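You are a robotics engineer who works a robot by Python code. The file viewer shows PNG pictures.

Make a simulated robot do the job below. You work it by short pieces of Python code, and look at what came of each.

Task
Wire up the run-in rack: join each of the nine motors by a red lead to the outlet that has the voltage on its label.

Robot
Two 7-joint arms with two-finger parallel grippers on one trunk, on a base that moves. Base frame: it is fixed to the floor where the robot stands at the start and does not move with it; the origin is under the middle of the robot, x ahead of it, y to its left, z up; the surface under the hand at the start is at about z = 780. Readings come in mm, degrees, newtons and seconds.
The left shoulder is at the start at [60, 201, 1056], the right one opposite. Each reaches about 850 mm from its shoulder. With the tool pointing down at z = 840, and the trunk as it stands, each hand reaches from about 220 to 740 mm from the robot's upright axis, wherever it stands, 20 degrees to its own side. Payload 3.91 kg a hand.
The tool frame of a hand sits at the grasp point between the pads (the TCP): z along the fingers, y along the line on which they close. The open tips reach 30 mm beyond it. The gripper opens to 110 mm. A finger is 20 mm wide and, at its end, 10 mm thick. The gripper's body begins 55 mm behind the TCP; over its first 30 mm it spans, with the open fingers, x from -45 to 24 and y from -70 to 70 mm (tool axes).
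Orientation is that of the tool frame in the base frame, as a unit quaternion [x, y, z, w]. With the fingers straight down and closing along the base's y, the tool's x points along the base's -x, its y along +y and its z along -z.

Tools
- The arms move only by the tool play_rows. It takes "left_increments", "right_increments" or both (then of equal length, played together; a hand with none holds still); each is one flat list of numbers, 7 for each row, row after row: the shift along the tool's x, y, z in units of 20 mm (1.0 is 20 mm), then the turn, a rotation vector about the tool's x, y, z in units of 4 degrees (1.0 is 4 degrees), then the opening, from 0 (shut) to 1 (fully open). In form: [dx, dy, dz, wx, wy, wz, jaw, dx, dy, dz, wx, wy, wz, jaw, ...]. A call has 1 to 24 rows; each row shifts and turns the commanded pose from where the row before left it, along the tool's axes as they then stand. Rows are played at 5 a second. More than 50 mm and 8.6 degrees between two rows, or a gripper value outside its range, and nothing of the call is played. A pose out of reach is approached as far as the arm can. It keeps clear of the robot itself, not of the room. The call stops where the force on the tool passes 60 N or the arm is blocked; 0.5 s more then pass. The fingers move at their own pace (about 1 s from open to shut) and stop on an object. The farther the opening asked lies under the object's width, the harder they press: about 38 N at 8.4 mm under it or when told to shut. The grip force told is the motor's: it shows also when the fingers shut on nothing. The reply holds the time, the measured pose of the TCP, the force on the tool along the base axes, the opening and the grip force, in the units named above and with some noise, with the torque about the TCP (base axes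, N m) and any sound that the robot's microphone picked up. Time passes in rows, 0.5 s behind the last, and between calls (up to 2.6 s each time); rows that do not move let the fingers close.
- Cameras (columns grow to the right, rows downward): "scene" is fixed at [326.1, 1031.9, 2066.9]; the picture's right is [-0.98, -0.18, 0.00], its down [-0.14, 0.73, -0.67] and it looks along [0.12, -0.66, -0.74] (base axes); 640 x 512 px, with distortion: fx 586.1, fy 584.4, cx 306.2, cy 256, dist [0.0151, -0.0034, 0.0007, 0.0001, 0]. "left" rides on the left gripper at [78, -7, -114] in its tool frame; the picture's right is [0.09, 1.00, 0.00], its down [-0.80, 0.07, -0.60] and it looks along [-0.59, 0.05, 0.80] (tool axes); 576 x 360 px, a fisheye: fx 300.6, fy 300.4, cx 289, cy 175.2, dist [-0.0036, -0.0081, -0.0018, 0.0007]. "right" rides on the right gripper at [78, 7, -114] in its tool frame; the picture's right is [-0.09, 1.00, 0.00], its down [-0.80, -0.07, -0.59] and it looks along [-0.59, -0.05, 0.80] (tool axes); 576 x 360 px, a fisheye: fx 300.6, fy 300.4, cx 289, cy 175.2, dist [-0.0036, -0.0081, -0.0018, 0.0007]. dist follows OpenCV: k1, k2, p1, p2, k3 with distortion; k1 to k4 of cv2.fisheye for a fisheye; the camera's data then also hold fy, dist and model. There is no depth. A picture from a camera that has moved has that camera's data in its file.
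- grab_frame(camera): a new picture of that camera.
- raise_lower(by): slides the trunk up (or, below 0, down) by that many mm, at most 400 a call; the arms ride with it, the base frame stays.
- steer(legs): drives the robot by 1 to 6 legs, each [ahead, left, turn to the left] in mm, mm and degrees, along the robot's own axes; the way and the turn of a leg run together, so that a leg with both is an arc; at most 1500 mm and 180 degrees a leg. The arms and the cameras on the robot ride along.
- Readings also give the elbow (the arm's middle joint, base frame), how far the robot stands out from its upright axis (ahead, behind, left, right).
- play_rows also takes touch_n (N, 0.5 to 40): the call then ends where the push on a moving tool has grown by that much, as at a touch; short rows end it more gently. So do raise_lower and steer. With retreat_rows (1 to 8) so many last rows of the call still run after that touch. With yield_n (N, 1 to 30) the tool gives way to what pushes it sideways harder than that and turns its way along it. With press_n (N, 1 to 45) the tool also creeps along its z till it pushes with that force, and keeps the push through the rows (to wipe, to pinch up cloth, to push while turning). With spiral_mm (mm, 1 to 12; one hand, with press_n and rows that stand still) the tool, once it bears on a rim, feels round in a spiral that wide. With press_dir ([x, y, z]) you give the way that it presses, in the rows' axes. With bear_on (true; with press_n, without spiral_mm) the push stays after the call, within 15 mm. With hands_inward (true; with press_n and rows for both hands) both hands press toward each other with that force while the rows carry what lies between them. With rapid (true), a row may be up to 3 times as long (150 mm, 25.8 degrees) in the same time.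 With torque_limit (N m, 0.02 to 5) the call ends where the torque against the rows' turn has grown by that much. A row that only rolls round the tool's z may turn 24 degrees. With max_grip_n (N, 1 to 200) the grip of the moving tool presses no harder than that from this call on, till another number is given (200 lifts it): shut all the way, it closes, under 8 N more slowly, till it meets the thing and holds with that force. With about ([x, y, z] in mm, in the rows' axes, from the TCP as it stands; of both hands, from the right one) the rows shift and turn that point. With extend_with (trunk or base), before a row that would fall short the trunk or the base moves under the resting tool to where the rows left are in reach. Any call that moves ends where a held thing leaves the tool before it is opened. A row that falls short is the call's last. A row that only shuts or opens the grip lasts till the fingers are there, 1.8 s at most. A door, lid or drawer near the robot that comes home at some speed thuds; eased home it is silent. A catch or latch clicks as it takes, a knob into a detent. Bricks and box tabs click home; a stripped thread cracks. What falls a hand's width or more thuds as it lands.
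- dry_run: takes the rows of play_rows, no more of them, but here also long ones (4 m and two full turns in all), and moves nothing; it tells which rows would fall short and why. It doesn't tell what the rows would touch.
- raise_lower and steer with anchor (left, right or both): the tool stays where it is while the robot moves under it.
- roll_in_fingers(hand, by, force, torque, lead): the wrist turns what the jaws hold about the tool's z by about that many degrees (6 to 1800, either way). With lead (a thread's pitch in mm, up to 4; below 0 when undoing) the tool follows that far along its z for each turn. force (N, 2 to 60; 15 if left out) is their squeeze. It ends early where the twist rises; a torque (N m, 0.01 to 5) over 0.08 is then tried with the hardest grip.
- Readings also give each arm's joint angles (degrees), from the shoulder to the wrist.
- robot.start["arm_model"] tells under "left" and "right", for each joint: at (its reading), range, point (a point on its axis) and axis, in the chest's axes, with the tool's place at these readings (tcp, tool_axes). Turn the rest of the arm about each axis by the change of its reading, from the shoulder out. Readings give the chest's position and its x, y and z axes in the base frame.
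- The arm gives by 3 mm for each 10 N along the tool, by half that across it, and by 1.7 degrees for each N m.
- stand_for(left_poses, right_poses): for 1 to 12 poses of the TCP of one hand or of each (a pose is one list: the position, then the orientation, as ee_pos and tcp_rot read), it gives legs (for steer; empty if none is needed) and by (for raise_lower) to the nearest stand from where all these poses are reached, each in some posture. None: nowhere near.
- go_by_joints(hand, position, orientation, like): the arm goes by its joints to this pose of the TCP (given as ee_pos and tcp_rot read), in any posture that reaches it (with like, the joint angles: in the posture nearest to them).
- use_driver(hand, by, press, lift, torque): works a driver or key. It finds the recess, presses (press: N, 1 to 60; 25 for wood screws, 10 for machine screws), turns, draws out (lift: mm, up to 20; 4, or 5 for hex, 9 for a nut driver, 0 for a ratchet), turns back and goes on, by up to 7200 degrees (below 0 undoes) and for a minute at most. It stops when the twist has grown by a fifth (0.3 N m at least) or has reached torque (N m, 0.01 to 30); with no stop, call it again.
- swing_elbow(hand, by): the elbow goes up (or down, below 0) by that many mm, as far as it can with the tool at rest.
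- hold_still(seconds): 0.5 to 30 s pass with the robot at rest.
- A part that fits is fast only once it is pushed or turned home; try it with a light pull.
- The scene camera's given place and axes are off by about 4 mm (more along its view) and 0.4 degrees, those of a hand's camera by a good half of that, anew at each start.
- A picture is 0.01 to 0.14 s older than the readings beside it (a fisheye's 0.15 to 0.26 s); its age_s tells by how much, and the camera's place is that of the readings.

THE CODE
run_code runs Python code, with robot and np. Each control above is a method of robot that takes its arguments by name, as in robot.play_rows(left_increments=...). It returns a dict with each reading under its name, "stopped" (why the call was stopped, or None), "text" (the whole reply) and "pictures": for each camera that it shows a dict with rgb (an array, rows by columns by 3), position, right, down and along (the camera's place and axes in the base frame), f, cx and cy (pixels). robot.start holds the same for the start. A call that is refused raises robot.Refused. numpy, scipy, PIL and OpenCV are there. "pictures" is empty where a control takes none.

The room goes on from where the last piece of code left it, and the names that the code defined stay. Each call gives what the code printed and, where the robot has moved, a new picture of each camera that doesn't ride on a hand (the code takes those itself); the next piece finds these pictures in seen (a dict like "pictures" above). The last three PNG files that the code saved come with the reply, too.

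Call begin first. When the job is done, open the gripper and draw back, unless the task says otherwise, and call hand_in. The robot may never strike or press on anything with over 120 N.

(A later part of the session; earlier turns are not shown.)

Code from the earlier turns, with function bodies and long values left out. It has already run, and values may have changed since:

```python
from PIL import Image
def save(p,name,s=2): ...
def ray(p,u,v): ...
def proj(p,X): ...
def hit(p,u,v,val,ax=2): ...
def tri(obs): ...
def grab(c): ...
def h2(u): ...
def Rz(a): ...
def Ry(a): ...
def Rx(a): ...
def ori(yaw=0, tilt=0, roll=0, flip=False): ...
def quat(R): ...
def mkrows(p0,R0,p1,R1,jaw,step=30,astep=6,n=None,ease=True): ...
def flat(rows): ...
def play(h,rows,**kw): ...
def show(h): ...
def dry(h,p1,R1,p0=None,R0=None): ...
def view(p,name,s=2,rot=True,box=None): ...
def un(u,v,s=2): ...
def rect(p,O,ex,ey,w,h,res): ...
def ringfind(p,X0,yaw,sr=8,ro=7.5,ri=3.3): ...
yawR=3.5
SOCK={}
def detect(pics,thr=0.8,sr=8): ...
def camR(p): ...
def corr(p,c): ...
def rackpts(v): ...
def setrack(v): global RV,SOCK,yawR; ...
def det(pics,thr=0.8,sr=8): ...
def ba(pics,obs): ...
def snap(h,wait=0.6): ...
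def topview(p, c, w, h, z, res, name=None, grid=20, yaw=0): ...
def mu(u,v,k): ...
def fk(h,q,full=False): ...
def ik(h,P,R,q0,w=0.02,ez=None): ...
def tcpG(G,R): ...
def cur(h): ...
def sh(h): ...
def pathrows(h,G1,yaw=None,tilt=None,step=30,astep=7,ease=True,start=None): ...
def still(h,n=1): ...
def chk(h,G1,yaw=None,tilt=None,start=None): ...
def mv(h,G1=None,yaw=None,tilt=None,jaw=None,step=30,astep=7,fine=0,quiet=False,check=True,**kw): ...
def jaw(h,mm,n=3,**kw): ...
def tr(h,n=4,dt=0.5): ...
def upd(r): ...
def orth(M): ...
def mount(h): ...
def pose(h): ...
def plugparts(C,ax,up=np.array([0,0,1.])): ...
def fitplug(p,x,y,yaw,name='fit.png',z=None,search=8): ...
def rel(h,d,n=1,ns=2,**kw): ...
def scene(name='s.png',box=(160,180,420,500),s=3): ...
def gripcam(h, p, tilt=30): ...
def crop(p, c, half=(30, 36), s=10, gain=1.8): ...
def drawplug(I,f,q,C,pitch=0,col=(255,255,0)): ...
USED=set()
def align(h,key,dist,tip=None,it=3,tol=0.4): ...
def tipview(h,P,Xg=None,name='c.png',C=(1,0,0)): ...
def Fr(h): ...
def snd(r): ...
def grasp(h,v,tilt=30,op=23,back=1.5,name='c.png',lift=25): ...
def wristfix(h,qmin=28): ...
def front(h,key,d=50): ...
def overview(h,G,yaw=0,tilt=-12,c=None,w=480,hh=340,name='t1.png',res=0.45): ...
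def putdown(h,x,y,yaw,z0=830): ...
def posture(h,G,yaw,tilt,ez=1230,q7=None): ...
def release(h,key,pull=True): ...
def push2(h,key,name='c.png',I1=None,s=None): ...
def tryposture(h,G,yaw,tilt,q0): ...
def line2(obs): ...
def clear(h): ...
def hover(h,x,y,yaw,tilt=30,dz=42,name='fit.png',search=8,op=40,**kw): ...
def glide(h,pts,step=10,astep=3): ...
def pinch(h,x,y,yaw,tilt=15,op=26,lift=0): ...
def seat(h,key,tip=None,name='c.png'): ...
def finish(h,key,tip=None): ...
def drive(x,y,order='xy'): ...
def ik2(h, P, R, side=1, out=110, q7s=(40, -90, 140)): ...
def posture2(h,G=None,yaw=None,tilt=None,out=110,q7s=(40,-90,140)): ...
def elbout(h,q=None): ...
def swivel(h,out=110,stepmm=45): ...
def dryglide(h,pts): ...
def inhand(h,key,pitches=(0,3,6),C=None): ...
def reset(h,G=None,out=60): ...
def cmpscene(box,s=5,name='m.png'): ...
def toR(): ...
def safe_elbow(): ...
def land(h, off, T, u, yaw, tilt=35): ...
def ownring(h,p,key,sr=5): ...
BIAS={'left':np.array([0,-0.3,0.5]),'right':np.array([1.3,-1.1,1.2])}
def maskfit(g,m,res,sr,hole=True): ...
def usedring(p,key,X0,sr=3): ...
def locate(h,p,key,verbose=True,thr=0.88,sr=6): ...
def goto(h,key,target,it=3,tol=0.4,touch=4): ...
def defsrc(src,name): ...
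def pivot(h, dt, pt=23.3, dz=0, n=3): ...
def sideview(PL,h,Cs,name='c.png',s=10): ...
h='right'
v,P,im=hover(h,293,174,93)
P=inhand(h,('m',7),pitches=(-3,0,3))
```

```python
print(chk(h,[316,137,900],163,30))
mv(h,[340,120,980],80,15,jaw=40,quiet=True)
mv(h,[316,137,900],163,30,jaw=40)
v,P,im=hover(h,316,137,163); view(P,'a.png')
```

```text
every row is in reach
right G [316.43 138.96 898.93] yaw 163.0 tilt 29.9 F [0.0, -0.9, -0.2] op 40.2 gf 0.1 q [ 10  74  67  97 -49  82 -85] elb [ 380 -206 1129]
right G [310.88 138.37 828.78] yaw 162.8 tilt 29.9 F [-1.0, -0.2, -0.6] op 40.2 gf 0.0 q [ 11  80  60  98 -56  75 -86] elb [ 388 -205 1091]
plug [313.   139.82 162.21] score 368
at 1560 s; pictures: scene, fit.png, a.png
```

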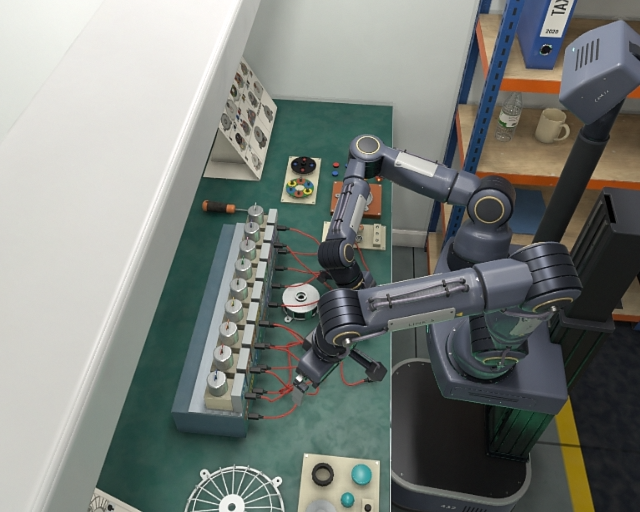

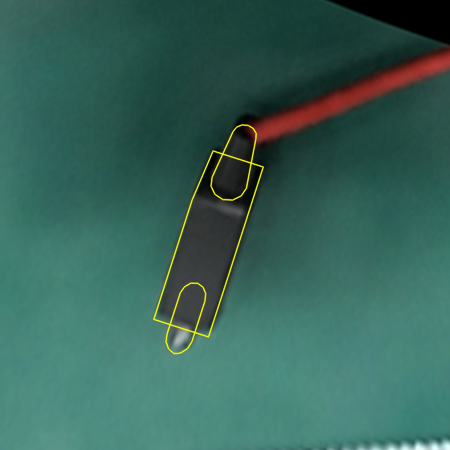

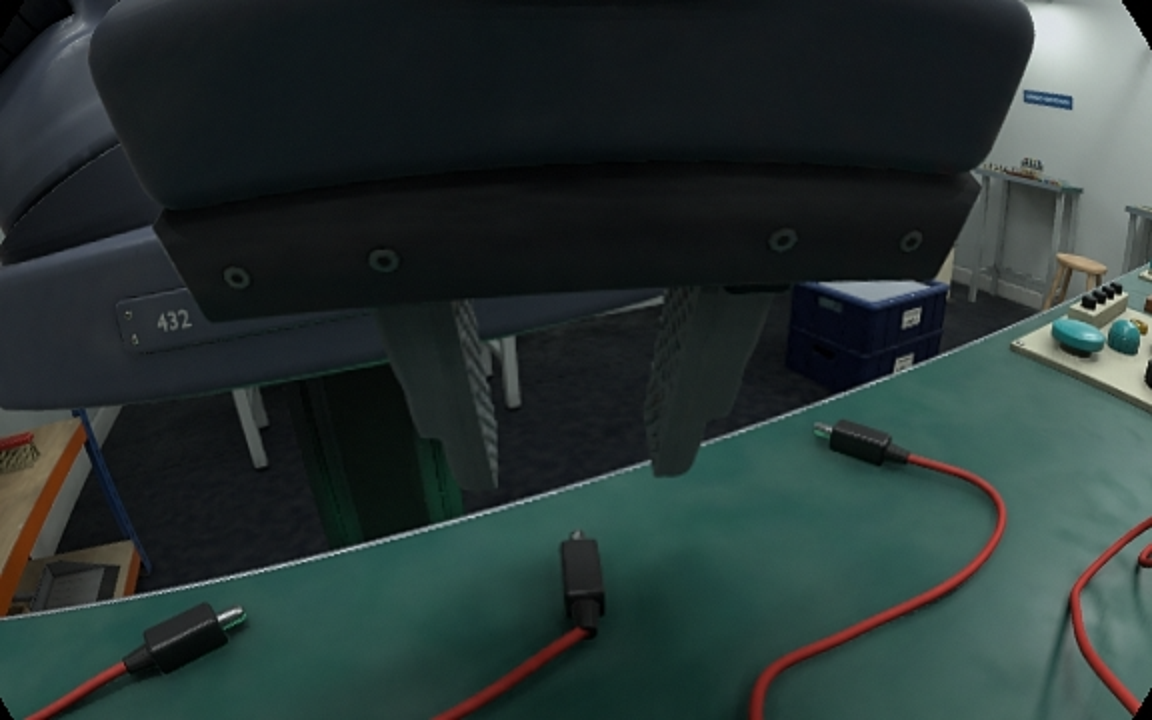

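```python
P=grasp(h,v,back=1.5)
glide(h,[([325,135,890],155,30),([370,140,935],95,30),([430,160,935],35,30),([480,175,925],yawR,30)],step=12,astep=5)
print(Fr(h)); P=snap(h); view(P,'b.png')
front(h,('m',4)); sh(h)
P=inhand(h,('m',4),pitches=(-3,0,3)); view(P,'a.png')
```

```text
STOPPED: stopped in row 8 (right hand): the force on the tool changed by as much as was asked; the commanded pose now l
touch z 785.0 opening 10.9
right G [476.91 173.99 923.45] yaw 4.4 tilt 29.9 F [-0.7, -0.8, -0.9] op 10.9 gf 38.3 q [-32  49  17  99 -72  47  91] elb [ 274  -70 1316]
[-0.76 -0.74 -0.9 ]
right G [536.32 183.89 915.37] yaw 4.4 tilt 30.1 F [-0.8, 0.1, -0.6] op 10.9 gf 38.3 q [-28  55  17  88 -71  48  82] elb [ 304  -65 1284]
right G [536.32 183.89 915.37] yaw 4.4 tilt 30.1 F [-0.8, 0.1, -0.6] op 10.9 gf 38.3 q [-28  55  17  88 -71  48  82] elb [ 304  -65 1284]
['o3', 'o4', 'o5', 'm5', 'm6', 'm4'] shift [ 1.01 -1.86  1.77] res [-0.5 -0.1  0.2 -0.1  0.7  0.1 -0.   0.1 -0.  -0.   0.  -0.1] sock in grip [49.35 -2.68  0.64]
at 1580 s; pictures: scene, b.png, c.png, a.png
```

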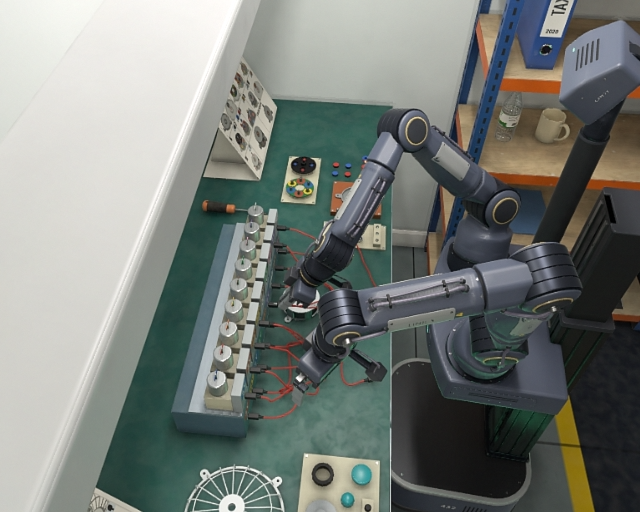

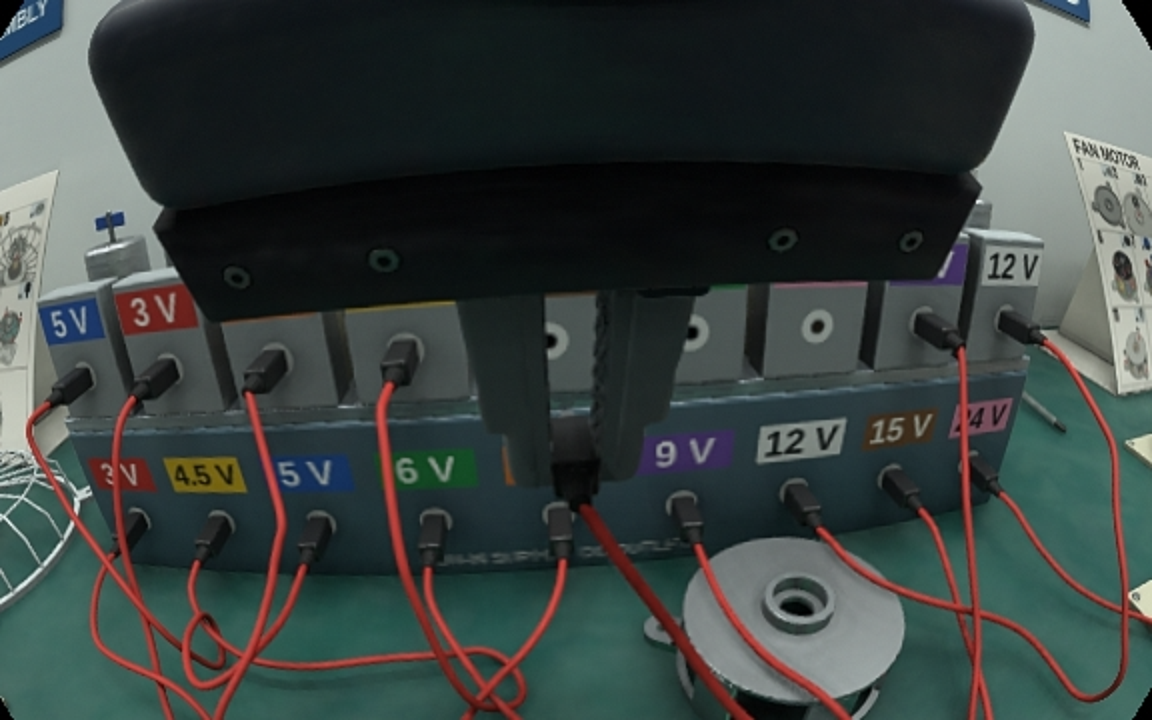

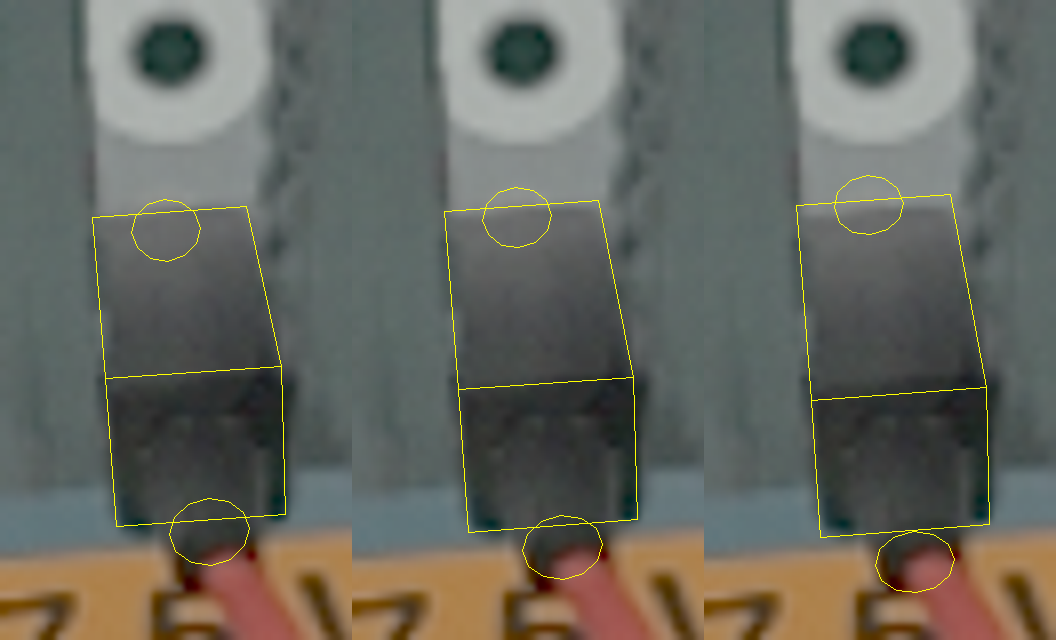

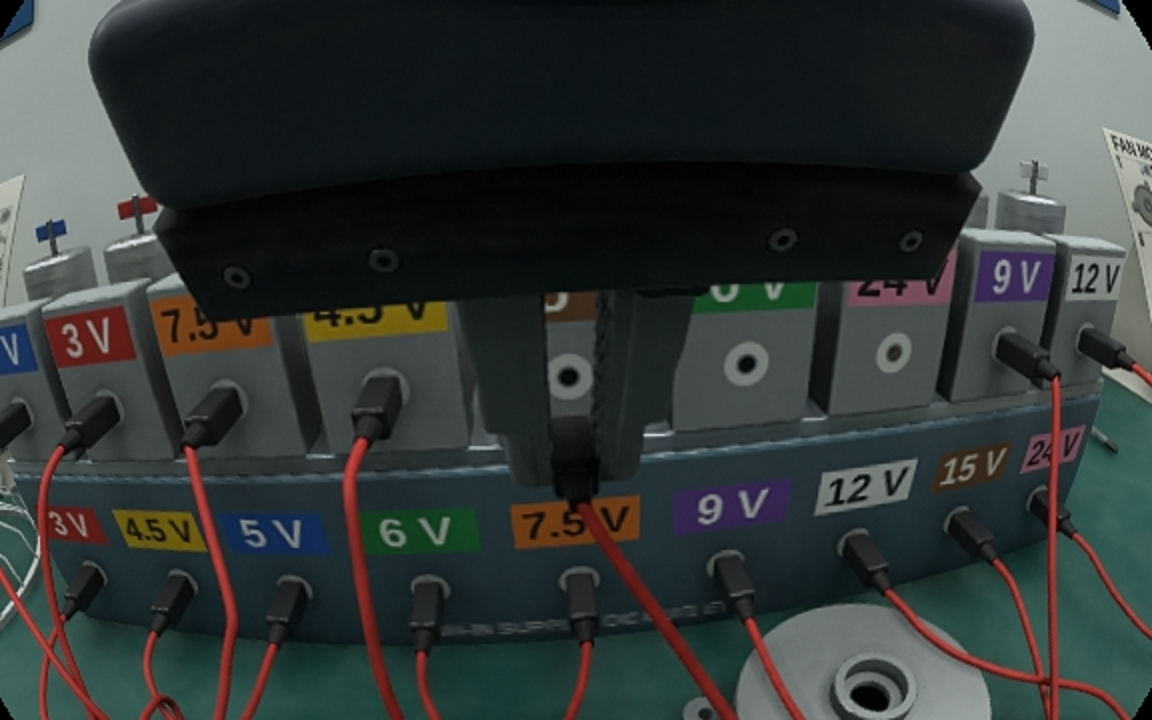

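```python
finish(h,('m',4),np.array([23.0,-0.55,-0.2]))
mv('right',[470,120,1020],0,20,quiet=True)
overview('right',[385,0,1080],0,-14,c=[430,20],w=560)
```

```text
['o3', 'o4', 'o5', 'm5', 'm6'] shift [ 1.52 -0.77  0.97] res [-0.5  0.1  0.3 -0.1  1.3  0.1 -0.1 -0.1 -0.3  0.1] sock in grip [26.79 -0.71 -0.2 ]
STOPPED: stopped in row 9 (right hand): the force on the tool changed by as much as was asked; the commanded pose now l
in1 [17.9  -0.47 -0.22] [-0.47  0.34 -0.5 ] []
STOPPED: stopped in row 9 (right hand): the force on the tool changed by as much as was asked; the commanded pose now l
in2 [12.84 -0.53 -0.25] [-3.63 -0.21  1.3 ] ['heard: snap']
pull [12.86 -0.51 -0.19] [ 4.3   3.57 -0.4 ] []
[] []
right G [ 384.65    0.39 1081.1 ] yaw 0.1 tilt -14.2 F [-0.1, -0.5, 0.5] op 109.5 gf 0.2 q [ -5  27  32  87 -21  94  43] elb [ 214 -212 1345]
at 1599 s; pictures: scene, c.png, t1.png
```

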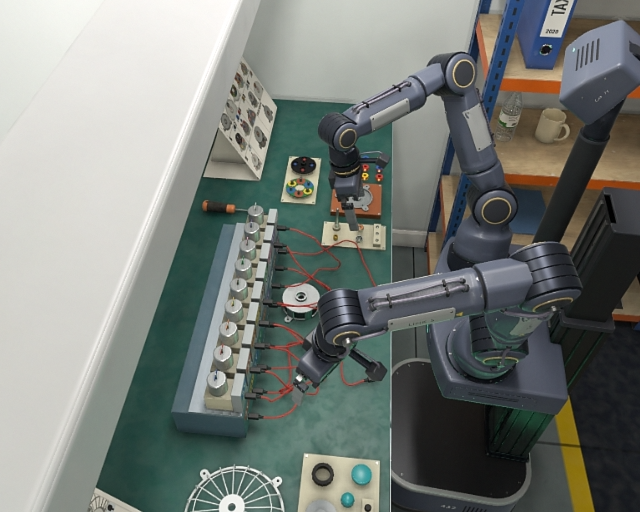

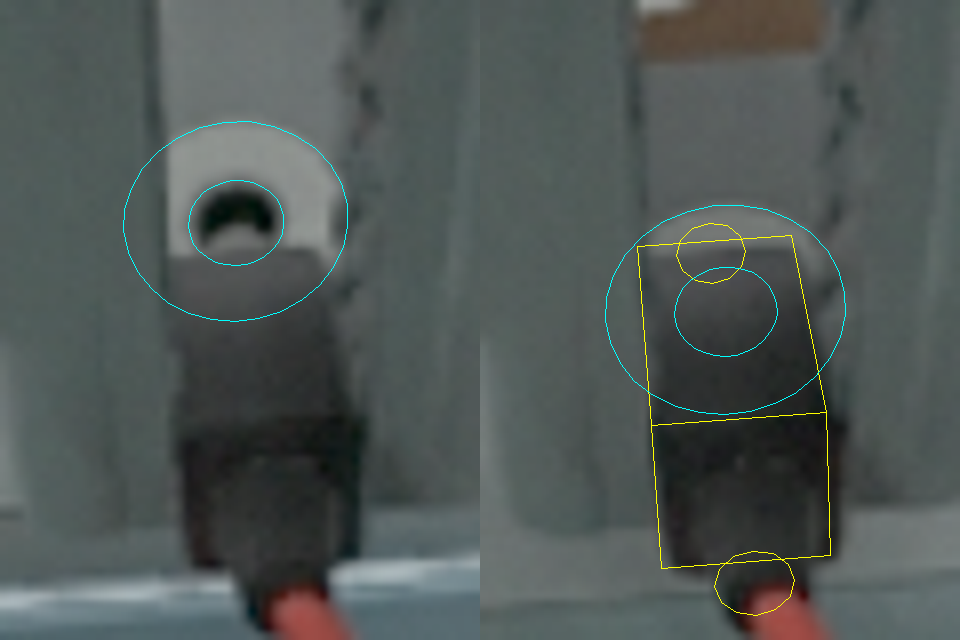

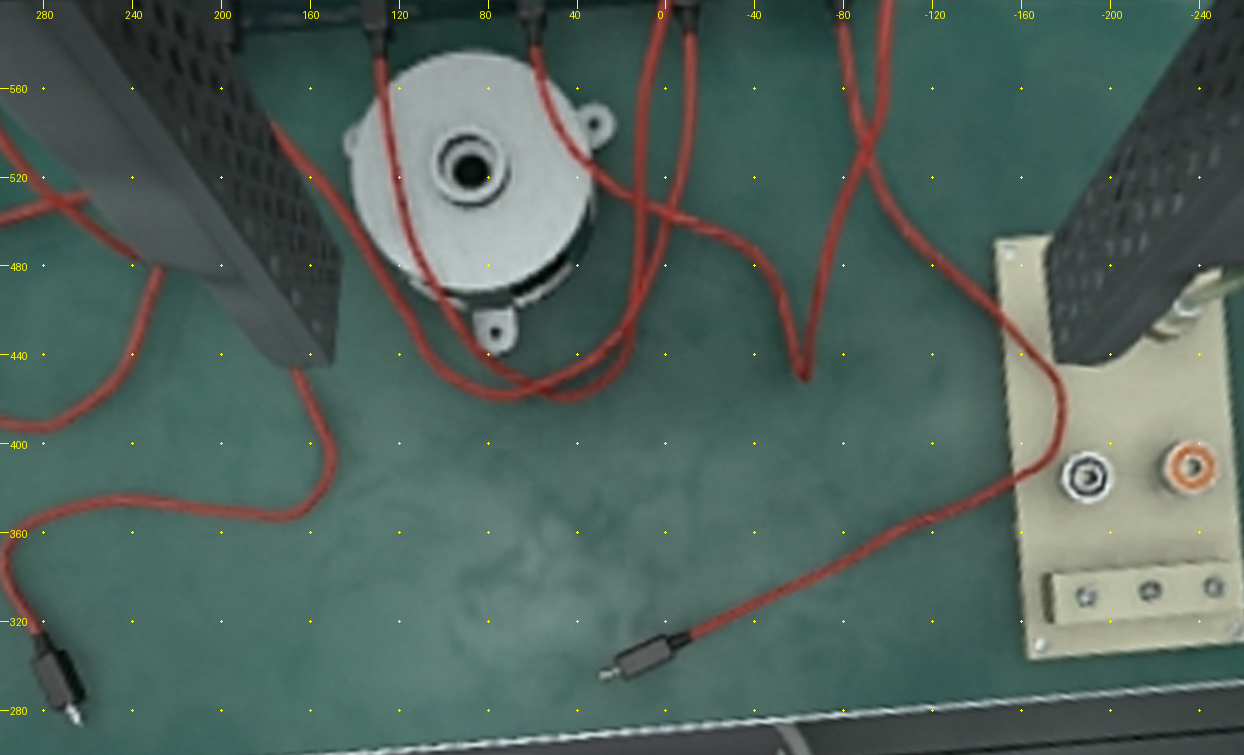

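```python
print(chk(h,[304,10,900],115,30))
mv(h,[330,10,980],60,15,jaw=40,quiet=True)
mv(h,[304,10,900],115,30,jaw=40)
v,P,im=hover(h,304,10,115); view(P,'a.png')
```

```text
every row is in reach
right G [305.98  10.48 900.2 ] yaw 114.8 tilt 29.8 F [-0.4, -0.8, 0.0] op 40.5 gf 0.0 q [ 36  36  54 126 -27  44 -77] elb [ 222 -325 1271]
right G [298.9   15.62 828.24] yaw 114.9 tilt 30.0 F [0.1, -0.4, 0.9] op 40.5 gf 0.1 q [ 30  46  40 127 -38  33 -74] elb [ 272 -316 1235]
plug [303.66  14.29 114.62] score 319
at 1607 s; pictures: scene, fit.png, a.png
```

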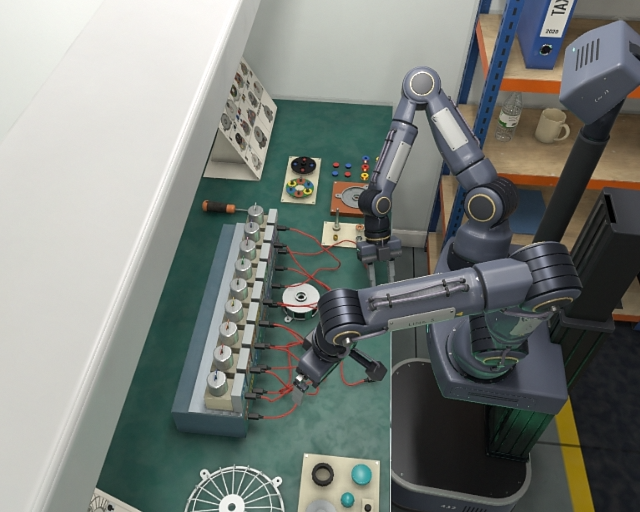

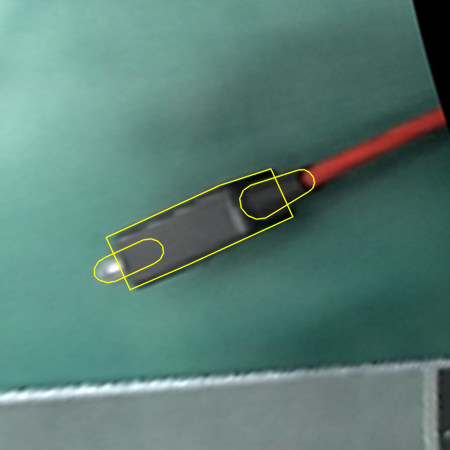

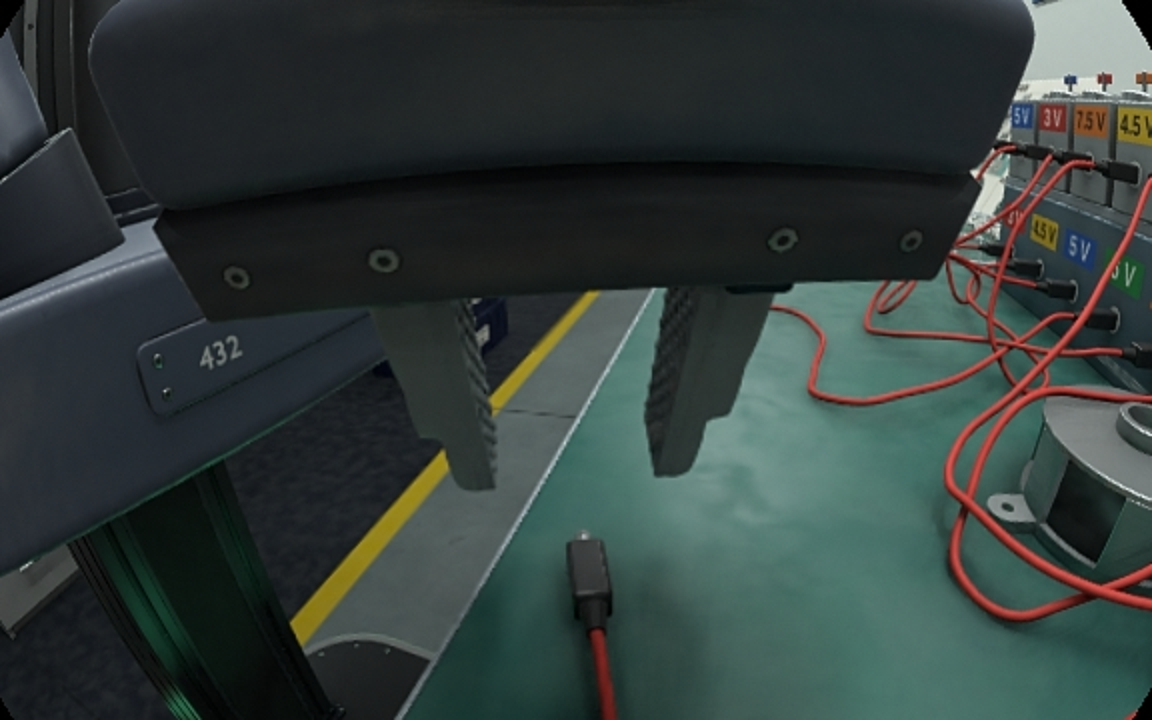

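```python
P=grasp(h,v,back=1.5)
glide(h,[([300,80,830],115,30),([320,115,900],100,30),([385,110,935],45,30),([470,70,935],yawR,30)],step=10,astep=5)
print(Fr(h))
front(h,('m',6)); sh(h)
P=inhand(h,('m',6),pitches=(-3,0,3)); view(P,'a.png')
```

```text
STOPPED: stopped in row 7 (right hand): the force on the tool changed by as much as was asked; the commanded pose now l
touch z 784.9 opening 10.7
right G [468.27  69.8  935.54] yaw 4.8 tilt 29.9 F [-0.9, 0.4, -0.4] op 10.7 gf 38.3 q [-65  41 -40 114 -20  17  44] elb [ 152  -24 1367]
[-0.87  0.47 -0.4 ]
right G [546.43  54.38 914.19] yaw 4.3 tilt 30.3 F [-1.4, 0.0, -0.8] op 10.7 gf 37.9 q [ -8  44  25 102 -81  43  80] elb [ 292 -176 1297]
right G [546.43  54.38 914.19] yaw 4.3 tilt 30.3 F [-1.4, 0.0, -0.8] op 10.7 gf 37.9 q [ -8  44  25 102 -81  43  80] elb [ 292 -176 1297]
['o5', 'm5', 'o6', 'o7', 'm6'] shift [ 1.41 -1.67  1.38] res [-0.5  0.2  0.3 -0.1  0.8 -0.3  0.4  0.1 -0.8  0.2] sock in grip [50.18 -0.86  1.58]
at 1629 s; pictures: scene, c.png, a.png
```

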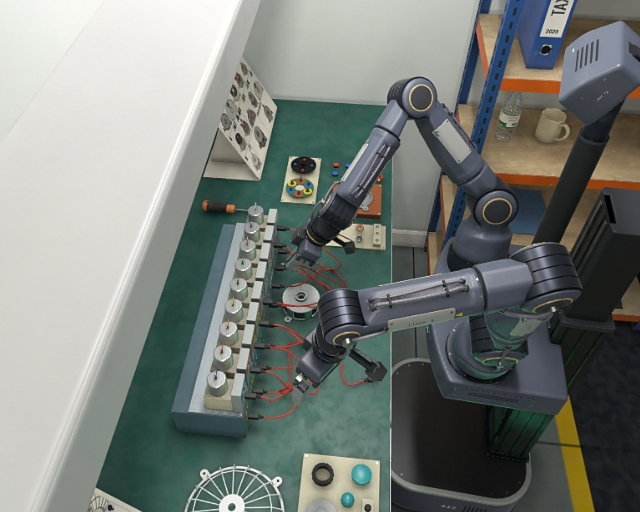

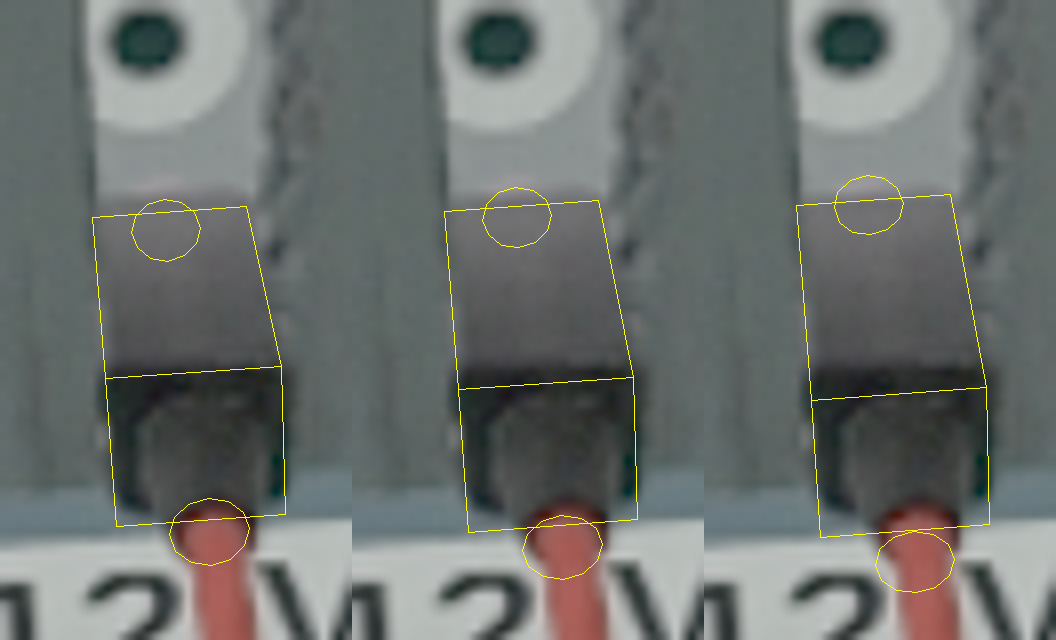

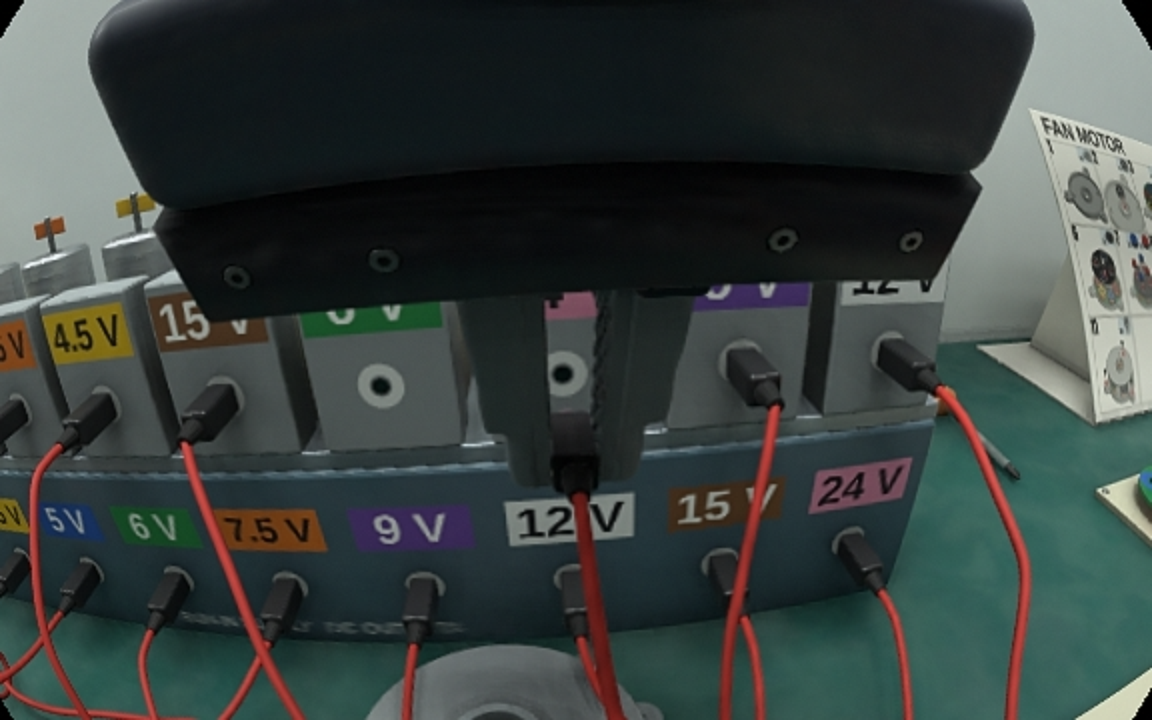

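```python
finish(h,('m',6),np.array([25.2,-0.55,0.0]))
mv('right',[470,60,1020],0,20,quiet=True)
overview('right',[385,100,1080],0,-14,c=[430,100],w=600)
```

```text
['o5', 'm5', 'o6', 'o7'] shift [ 1.69 -0.86  2.19] res [-0.8 -0.2 -0.1  0.2  1.  -0.5 -0.  -0.1] sock in grip [29.1  -0.03 -0.36]
in1 [18.12 -0.66  1.05] [-6.14  2.2  -0.7 ] []
STOPPED: stopped in row 11 (right hand): the force on the tool changed by as much as was asked; the commanded pose now 
in2 [12.61 -0.62  1.04] [-5.27  1.82 -0.6 ] ['heard: snap']
pull [12.39 -0.7   1.2 ] [ 3.57  3.23 -4.9 ] []
[] []
right G [ 384.72   99.54 1078.52] yaw -0.4 tilt -14.2 F [-0.1, 0.2, -0.7] op 110.1 gf 0.0 q [-13  40  40  77 -26  96  58] elb [ 275 -164 1316]
at 1651 s; pictures: scene, c.png, t1.png
```

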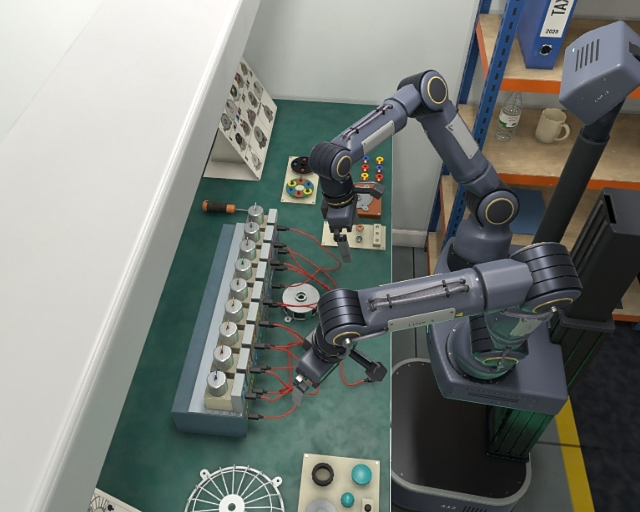

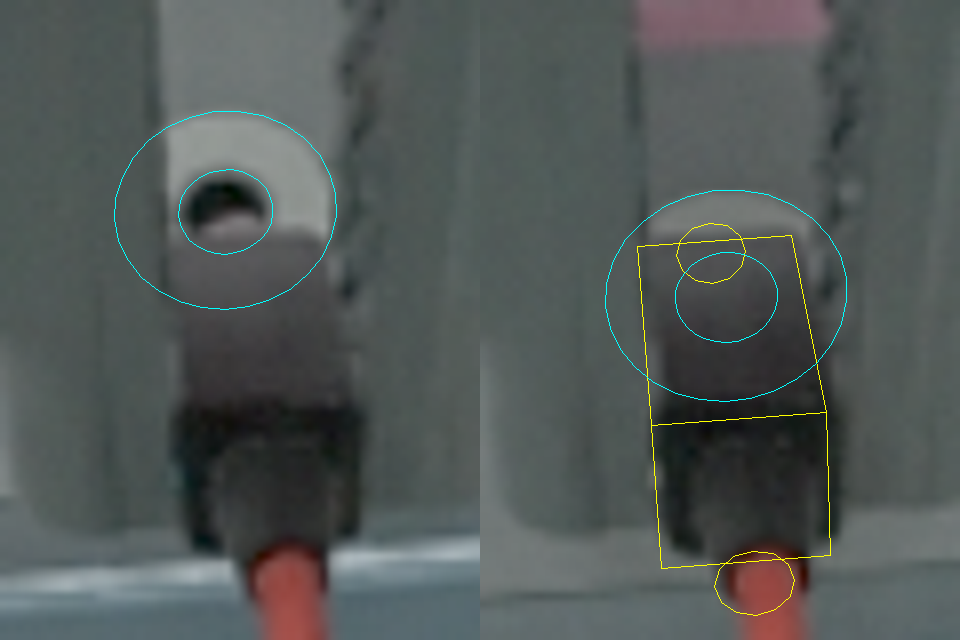

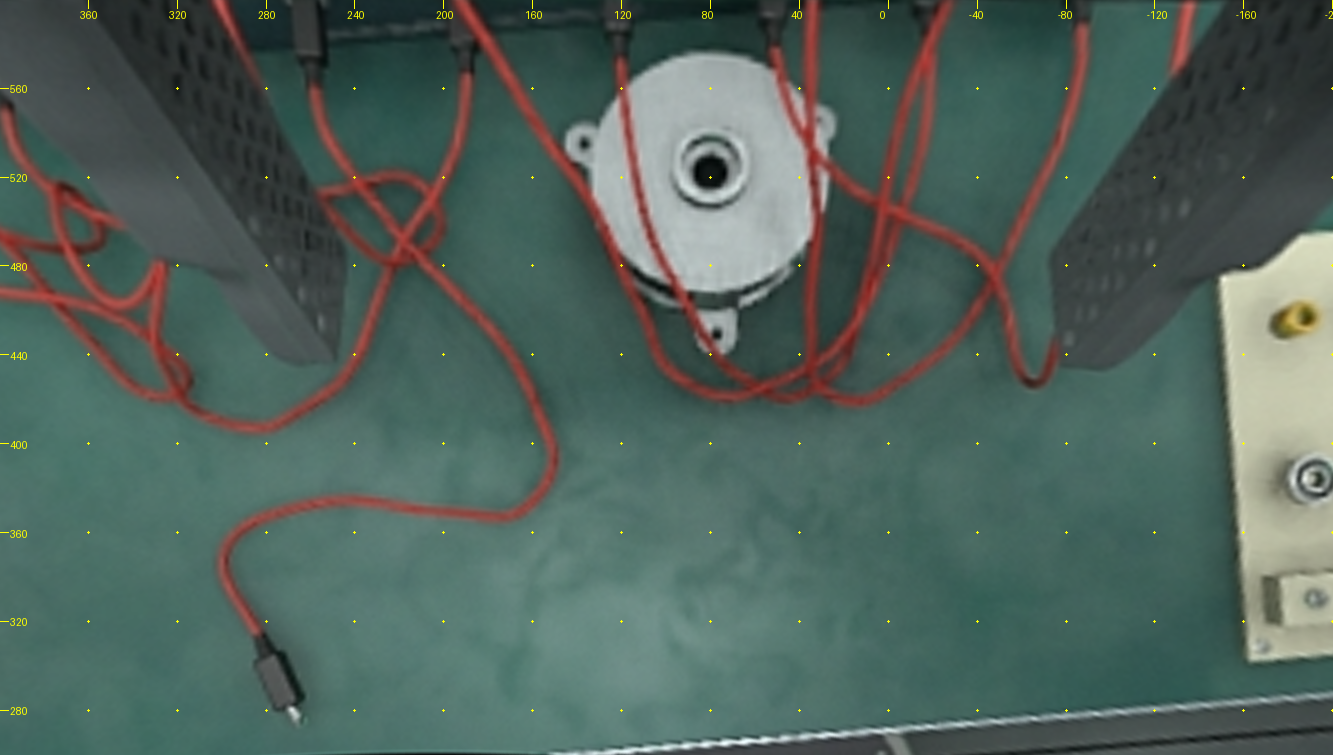

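```python
mv('right',[430,-170,1110],0,10)
h='left'
print(chk(h,[293,274,900],-158,30))
mv(h,[350,330,1020],-90,15,jaw=40,quiet=True)
mv(h,[293,274,900],-158,30,jaw=40)
v,P,im=hover(h,293,274,-158); view(P,'a.png')
```

```text
right G [ 429.87 -171.49 1110.09] yaw 0.3 tilt 10.1 F [-0.3, -1.3, 0.2] op 110.1 gf 0.0 q [ 25   5  36  95 -25  75  15] elb [  88 -250 1371]
every row is in reach
left G [291.7  274.65 899.51] yaw -158.2 tilt 30.2 F [-0.9, -0.6, 0.7] op 40.4 gf 0.0 q [   3   27    0  115  -10   66 -150] elb [ 208  395 1336]
left G [288.26 270.96 827.  ] yaw -158.1 tilt 29.7 F [-1.7, -0.1, 0.7] op 40.4 gf 0.0 q [   5   37   -2  117  -11   53 -151] elb [ 260  392 1303]
plug [ 294.88  275.09 -156.4 ] score 367
at 1663 s; pictures: scene, fit.png, a.png
```

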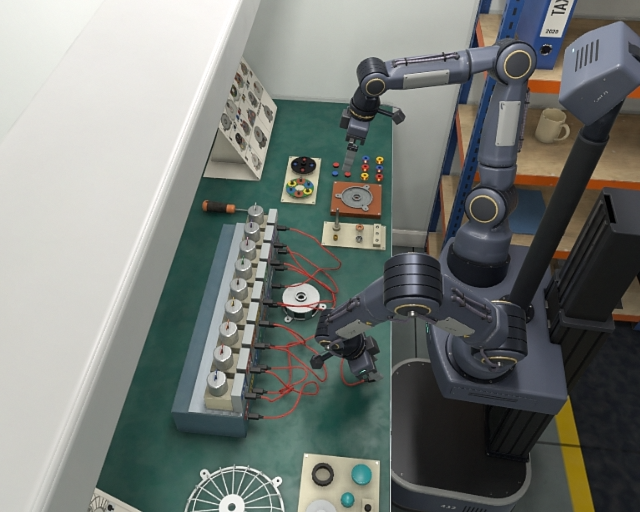

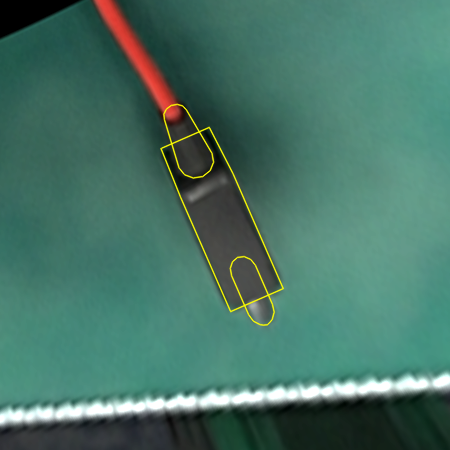

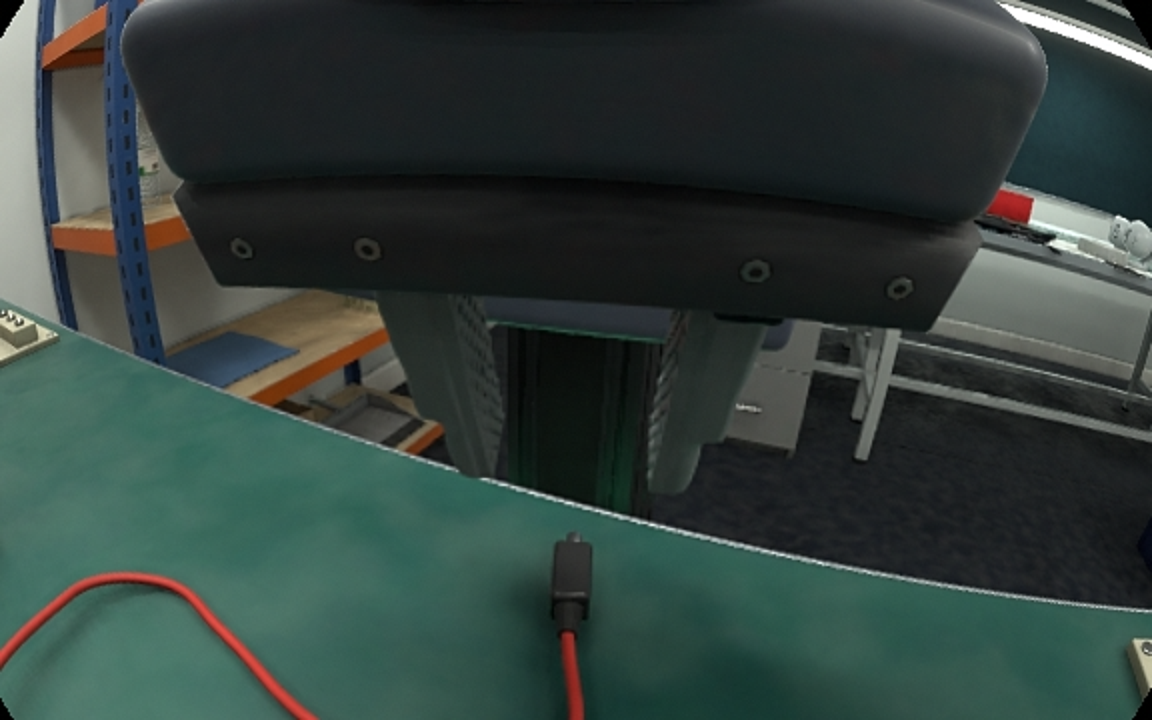

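```python
P=grasp(h,v,back=1.0)
glide(h,[([300,240,890],-150,30),([330,160,945],-90,30),([410,120,950],-25,30),([475,116,935],yawR,30)],step=10,astep=5)
print(Fr(h))
front(h,('m',5)); sh(h)
P=inhand(h,('m',5),pitches=(-3,0,3)); view(P,'a.png')
```

```text
STOPPED: stopped in row 8 (left hand): the force on the tool changed by as much as was asked; the commanded pose now li
touch z 784.2 opening 10.9
left G [474.12 116.73 934.77] yaw 4.6 tilt 29.9 F [-0.9, -0.9, -0.3] op 10.9 gf 37.9 q [-74  48 -55 114  12  19  23] elb [ 126  130 1348]
[-0.97 -0.83 -0.3 ]
left G [540.07 118.2  914.32] yaw 4.4 tilt 29.9 F [0.3, 0.4, 0.4] op 10.9 gf 37.8 q [-71  67 -68 102  58  30 -15] elb [ 160   48 1280]
left G [540.07 118.2  914.32] yaw 4.4 tilt 29.9 F [0.3, 0.4, 0.4] op 10.9 gf 37.8 q [-71  67 -68 102  58  30 -15] elb [ 160   48 1280]
['o5', 'm5'] shift [-0.82  0.03 -0.46] res [-0.   0.3 -0.1  0. ] sock in grip [48.91  0.44 -0.36]
at 1684 s; pictures: scene, c.png, a.png
```

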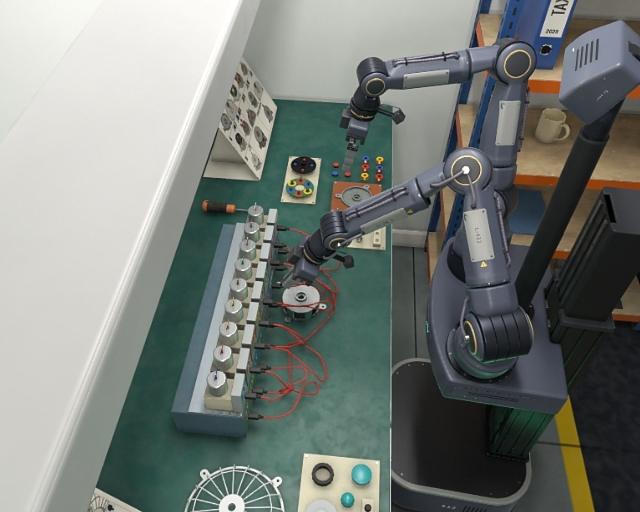

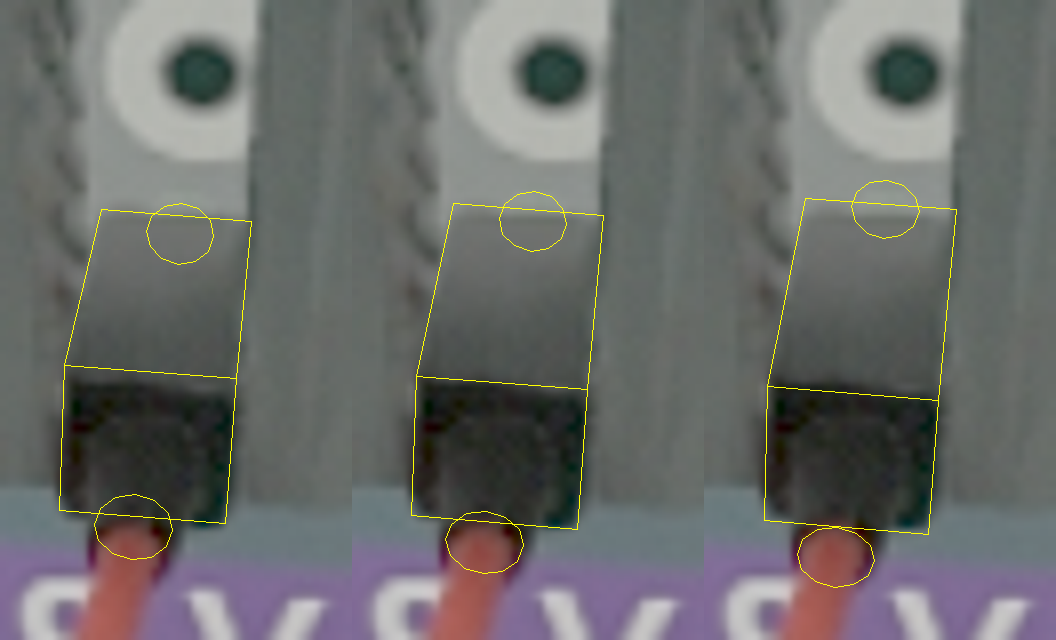

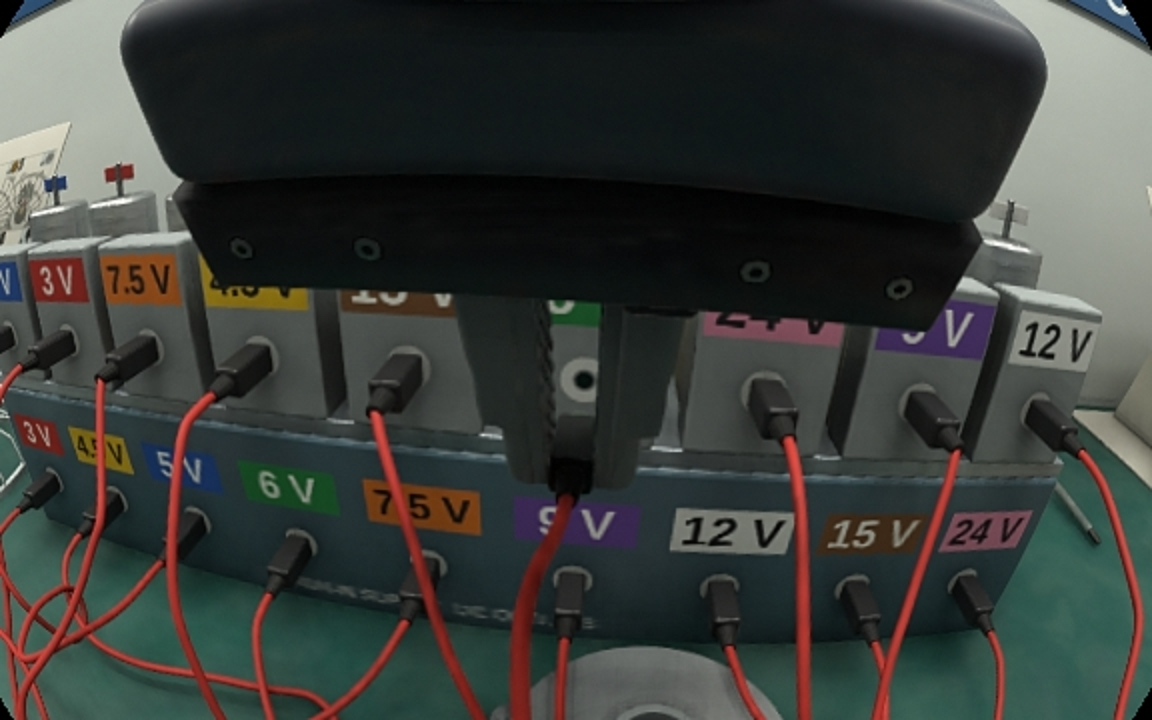

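```python
key=('m',5); tip=np.array([22.8,0.4,-0.7])
for k in [('o',3),('o',4),('o',5),('o',6),('o',7),('m',4),('m',6),('m',3),('m',7)]:
    X,s=usedring(P,k,SOCK[k]+BIAS[h]); print(k,None if X is None else X-SOCK[k],round(s,2))
P,Xg=align(h,key,11,tip,it=3,tol=0.5); I1=tipview(h,P,Xg,None,None)
P,Xg=align(h,key,4,tip,it=3,tol=0.6); I2=tipview(h,P,Xg,None,None)
Image.fromarray(np.hstack([I1,I2])).save('b.png')
```

```text
('o', 3) [-0.11  1.06 -1.37] 0.91
('o', 4) [-0.08  0.73 -1.32] 0.92
('o', 5) [-0.03  0.14 -1.41] 0.94
('o', 6) [ 0.01 -0.43 -1.3 ] 0.86
('o', 7) [ 0.05 -0.86 -1.27] 0.91
('m', 4) [-0.1   0.96 -0.74] 0.65
('m', 6) [ 0.02 -0.57 -0.92] 0.7
('m', 3) [-0.12  1.18 -0.7 ] 0.62
('m', 7) [ 0.05 -0.99 -0.79] 0.51
['o5', 'm5'] shift [-0.86  0.05 -0.4 ] res [-0.   0.3 -0.1  0. ] sock in grip [48.87  0.44 -0.43]
['o4', 'o5', 'o6'] shift [-0.07 -0.05  2.62] res [-0.6 -0.1  0.  -0.   0.4 -0.1] sock in grip [34.38  0.71 -0.36]
['o4', 'o5', 'o6'] shift [-0.11 -0.12  2.52] res [-0.7 -0.2  0.2 -0.   0.4  0. ] sock in grip [34.33  0.64 -0.45]
['o4', 'o5', 'o6'] shift [-1.17  1.2   0.88] res [-0.7 -0.1 -0.1 -0.1  0.4  0.2] sock in grip [26.58  1.45 -0.36]
['o4', 'o5', 'o6'] shift [-1.48  0.06  0.53] res [-0.5  0.1 -0.1 -0.   0.4  0.1] sock in grip [26.89  0.41 -0.48]
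at 1689 s; pictures: scene, b.png
```

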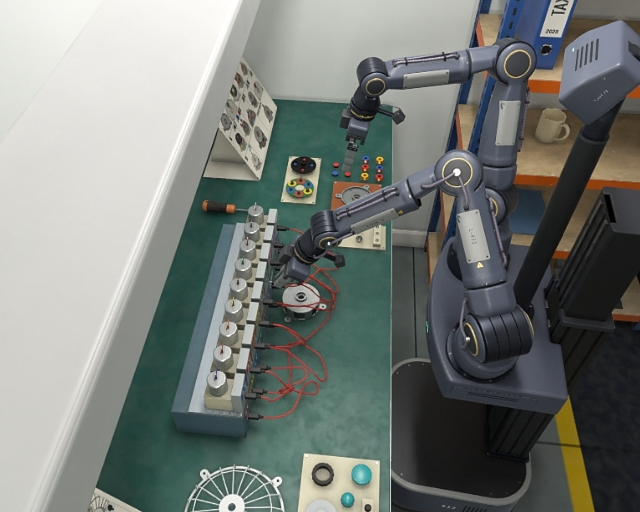

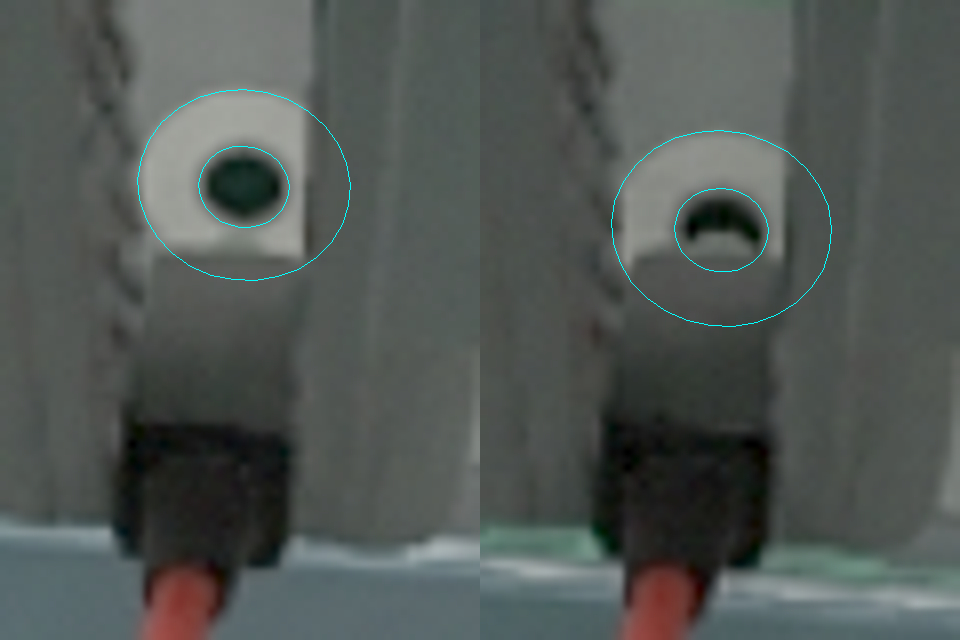

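```python
n=Rz(yawR)[:,0]; s=[]
for i in range(3):
    r=rel(h,n*13.5,n=9,ns=0,touch_n=7); s+=snd(r)
    P=snap(h,0.5); X1=locate(h,P,key,False)[0]; print('in1',X1,Fr(h),s)
    if X1[0]<21: break
else: raise RuntimeError('not in')
X,s=push2(h,key,'c.png',None,s)
assert any('snap' in x for x in s)
release(h,key)
mv(h,[440,190,1000],0,20)
print(len(USED))
```

```text
STOPPED: stopped in row 9 (left hand): the force on the tool changed by as much as was asked; the commanded pose now li
in1 [17.8   0.24 -0.1 ] [ 1.08 -2.79 -3.4 ] []
STOPPED: stopped in row 10 (left hand): the force on the tool changed by as much as was asked; the commanded pose now l
in2 [13.01  0.1   0.01] [-3.23 -2.75 -2.6 ] ['heard: snap']
pull [13.71  0.31 -0.72] [ 3.47 -2.99 -3.1 ] []
[] []
left G [440.64 191.21 999.59] yaw 0.1 tilt 19.8 F [-0.8, 0.9, 0.3] op 23.9 gf 0.1 q [-84  49 -86 114  39  46 -20] elb [  87  116 1347]
18
at 1702 s; pictures: scene, c.png
```

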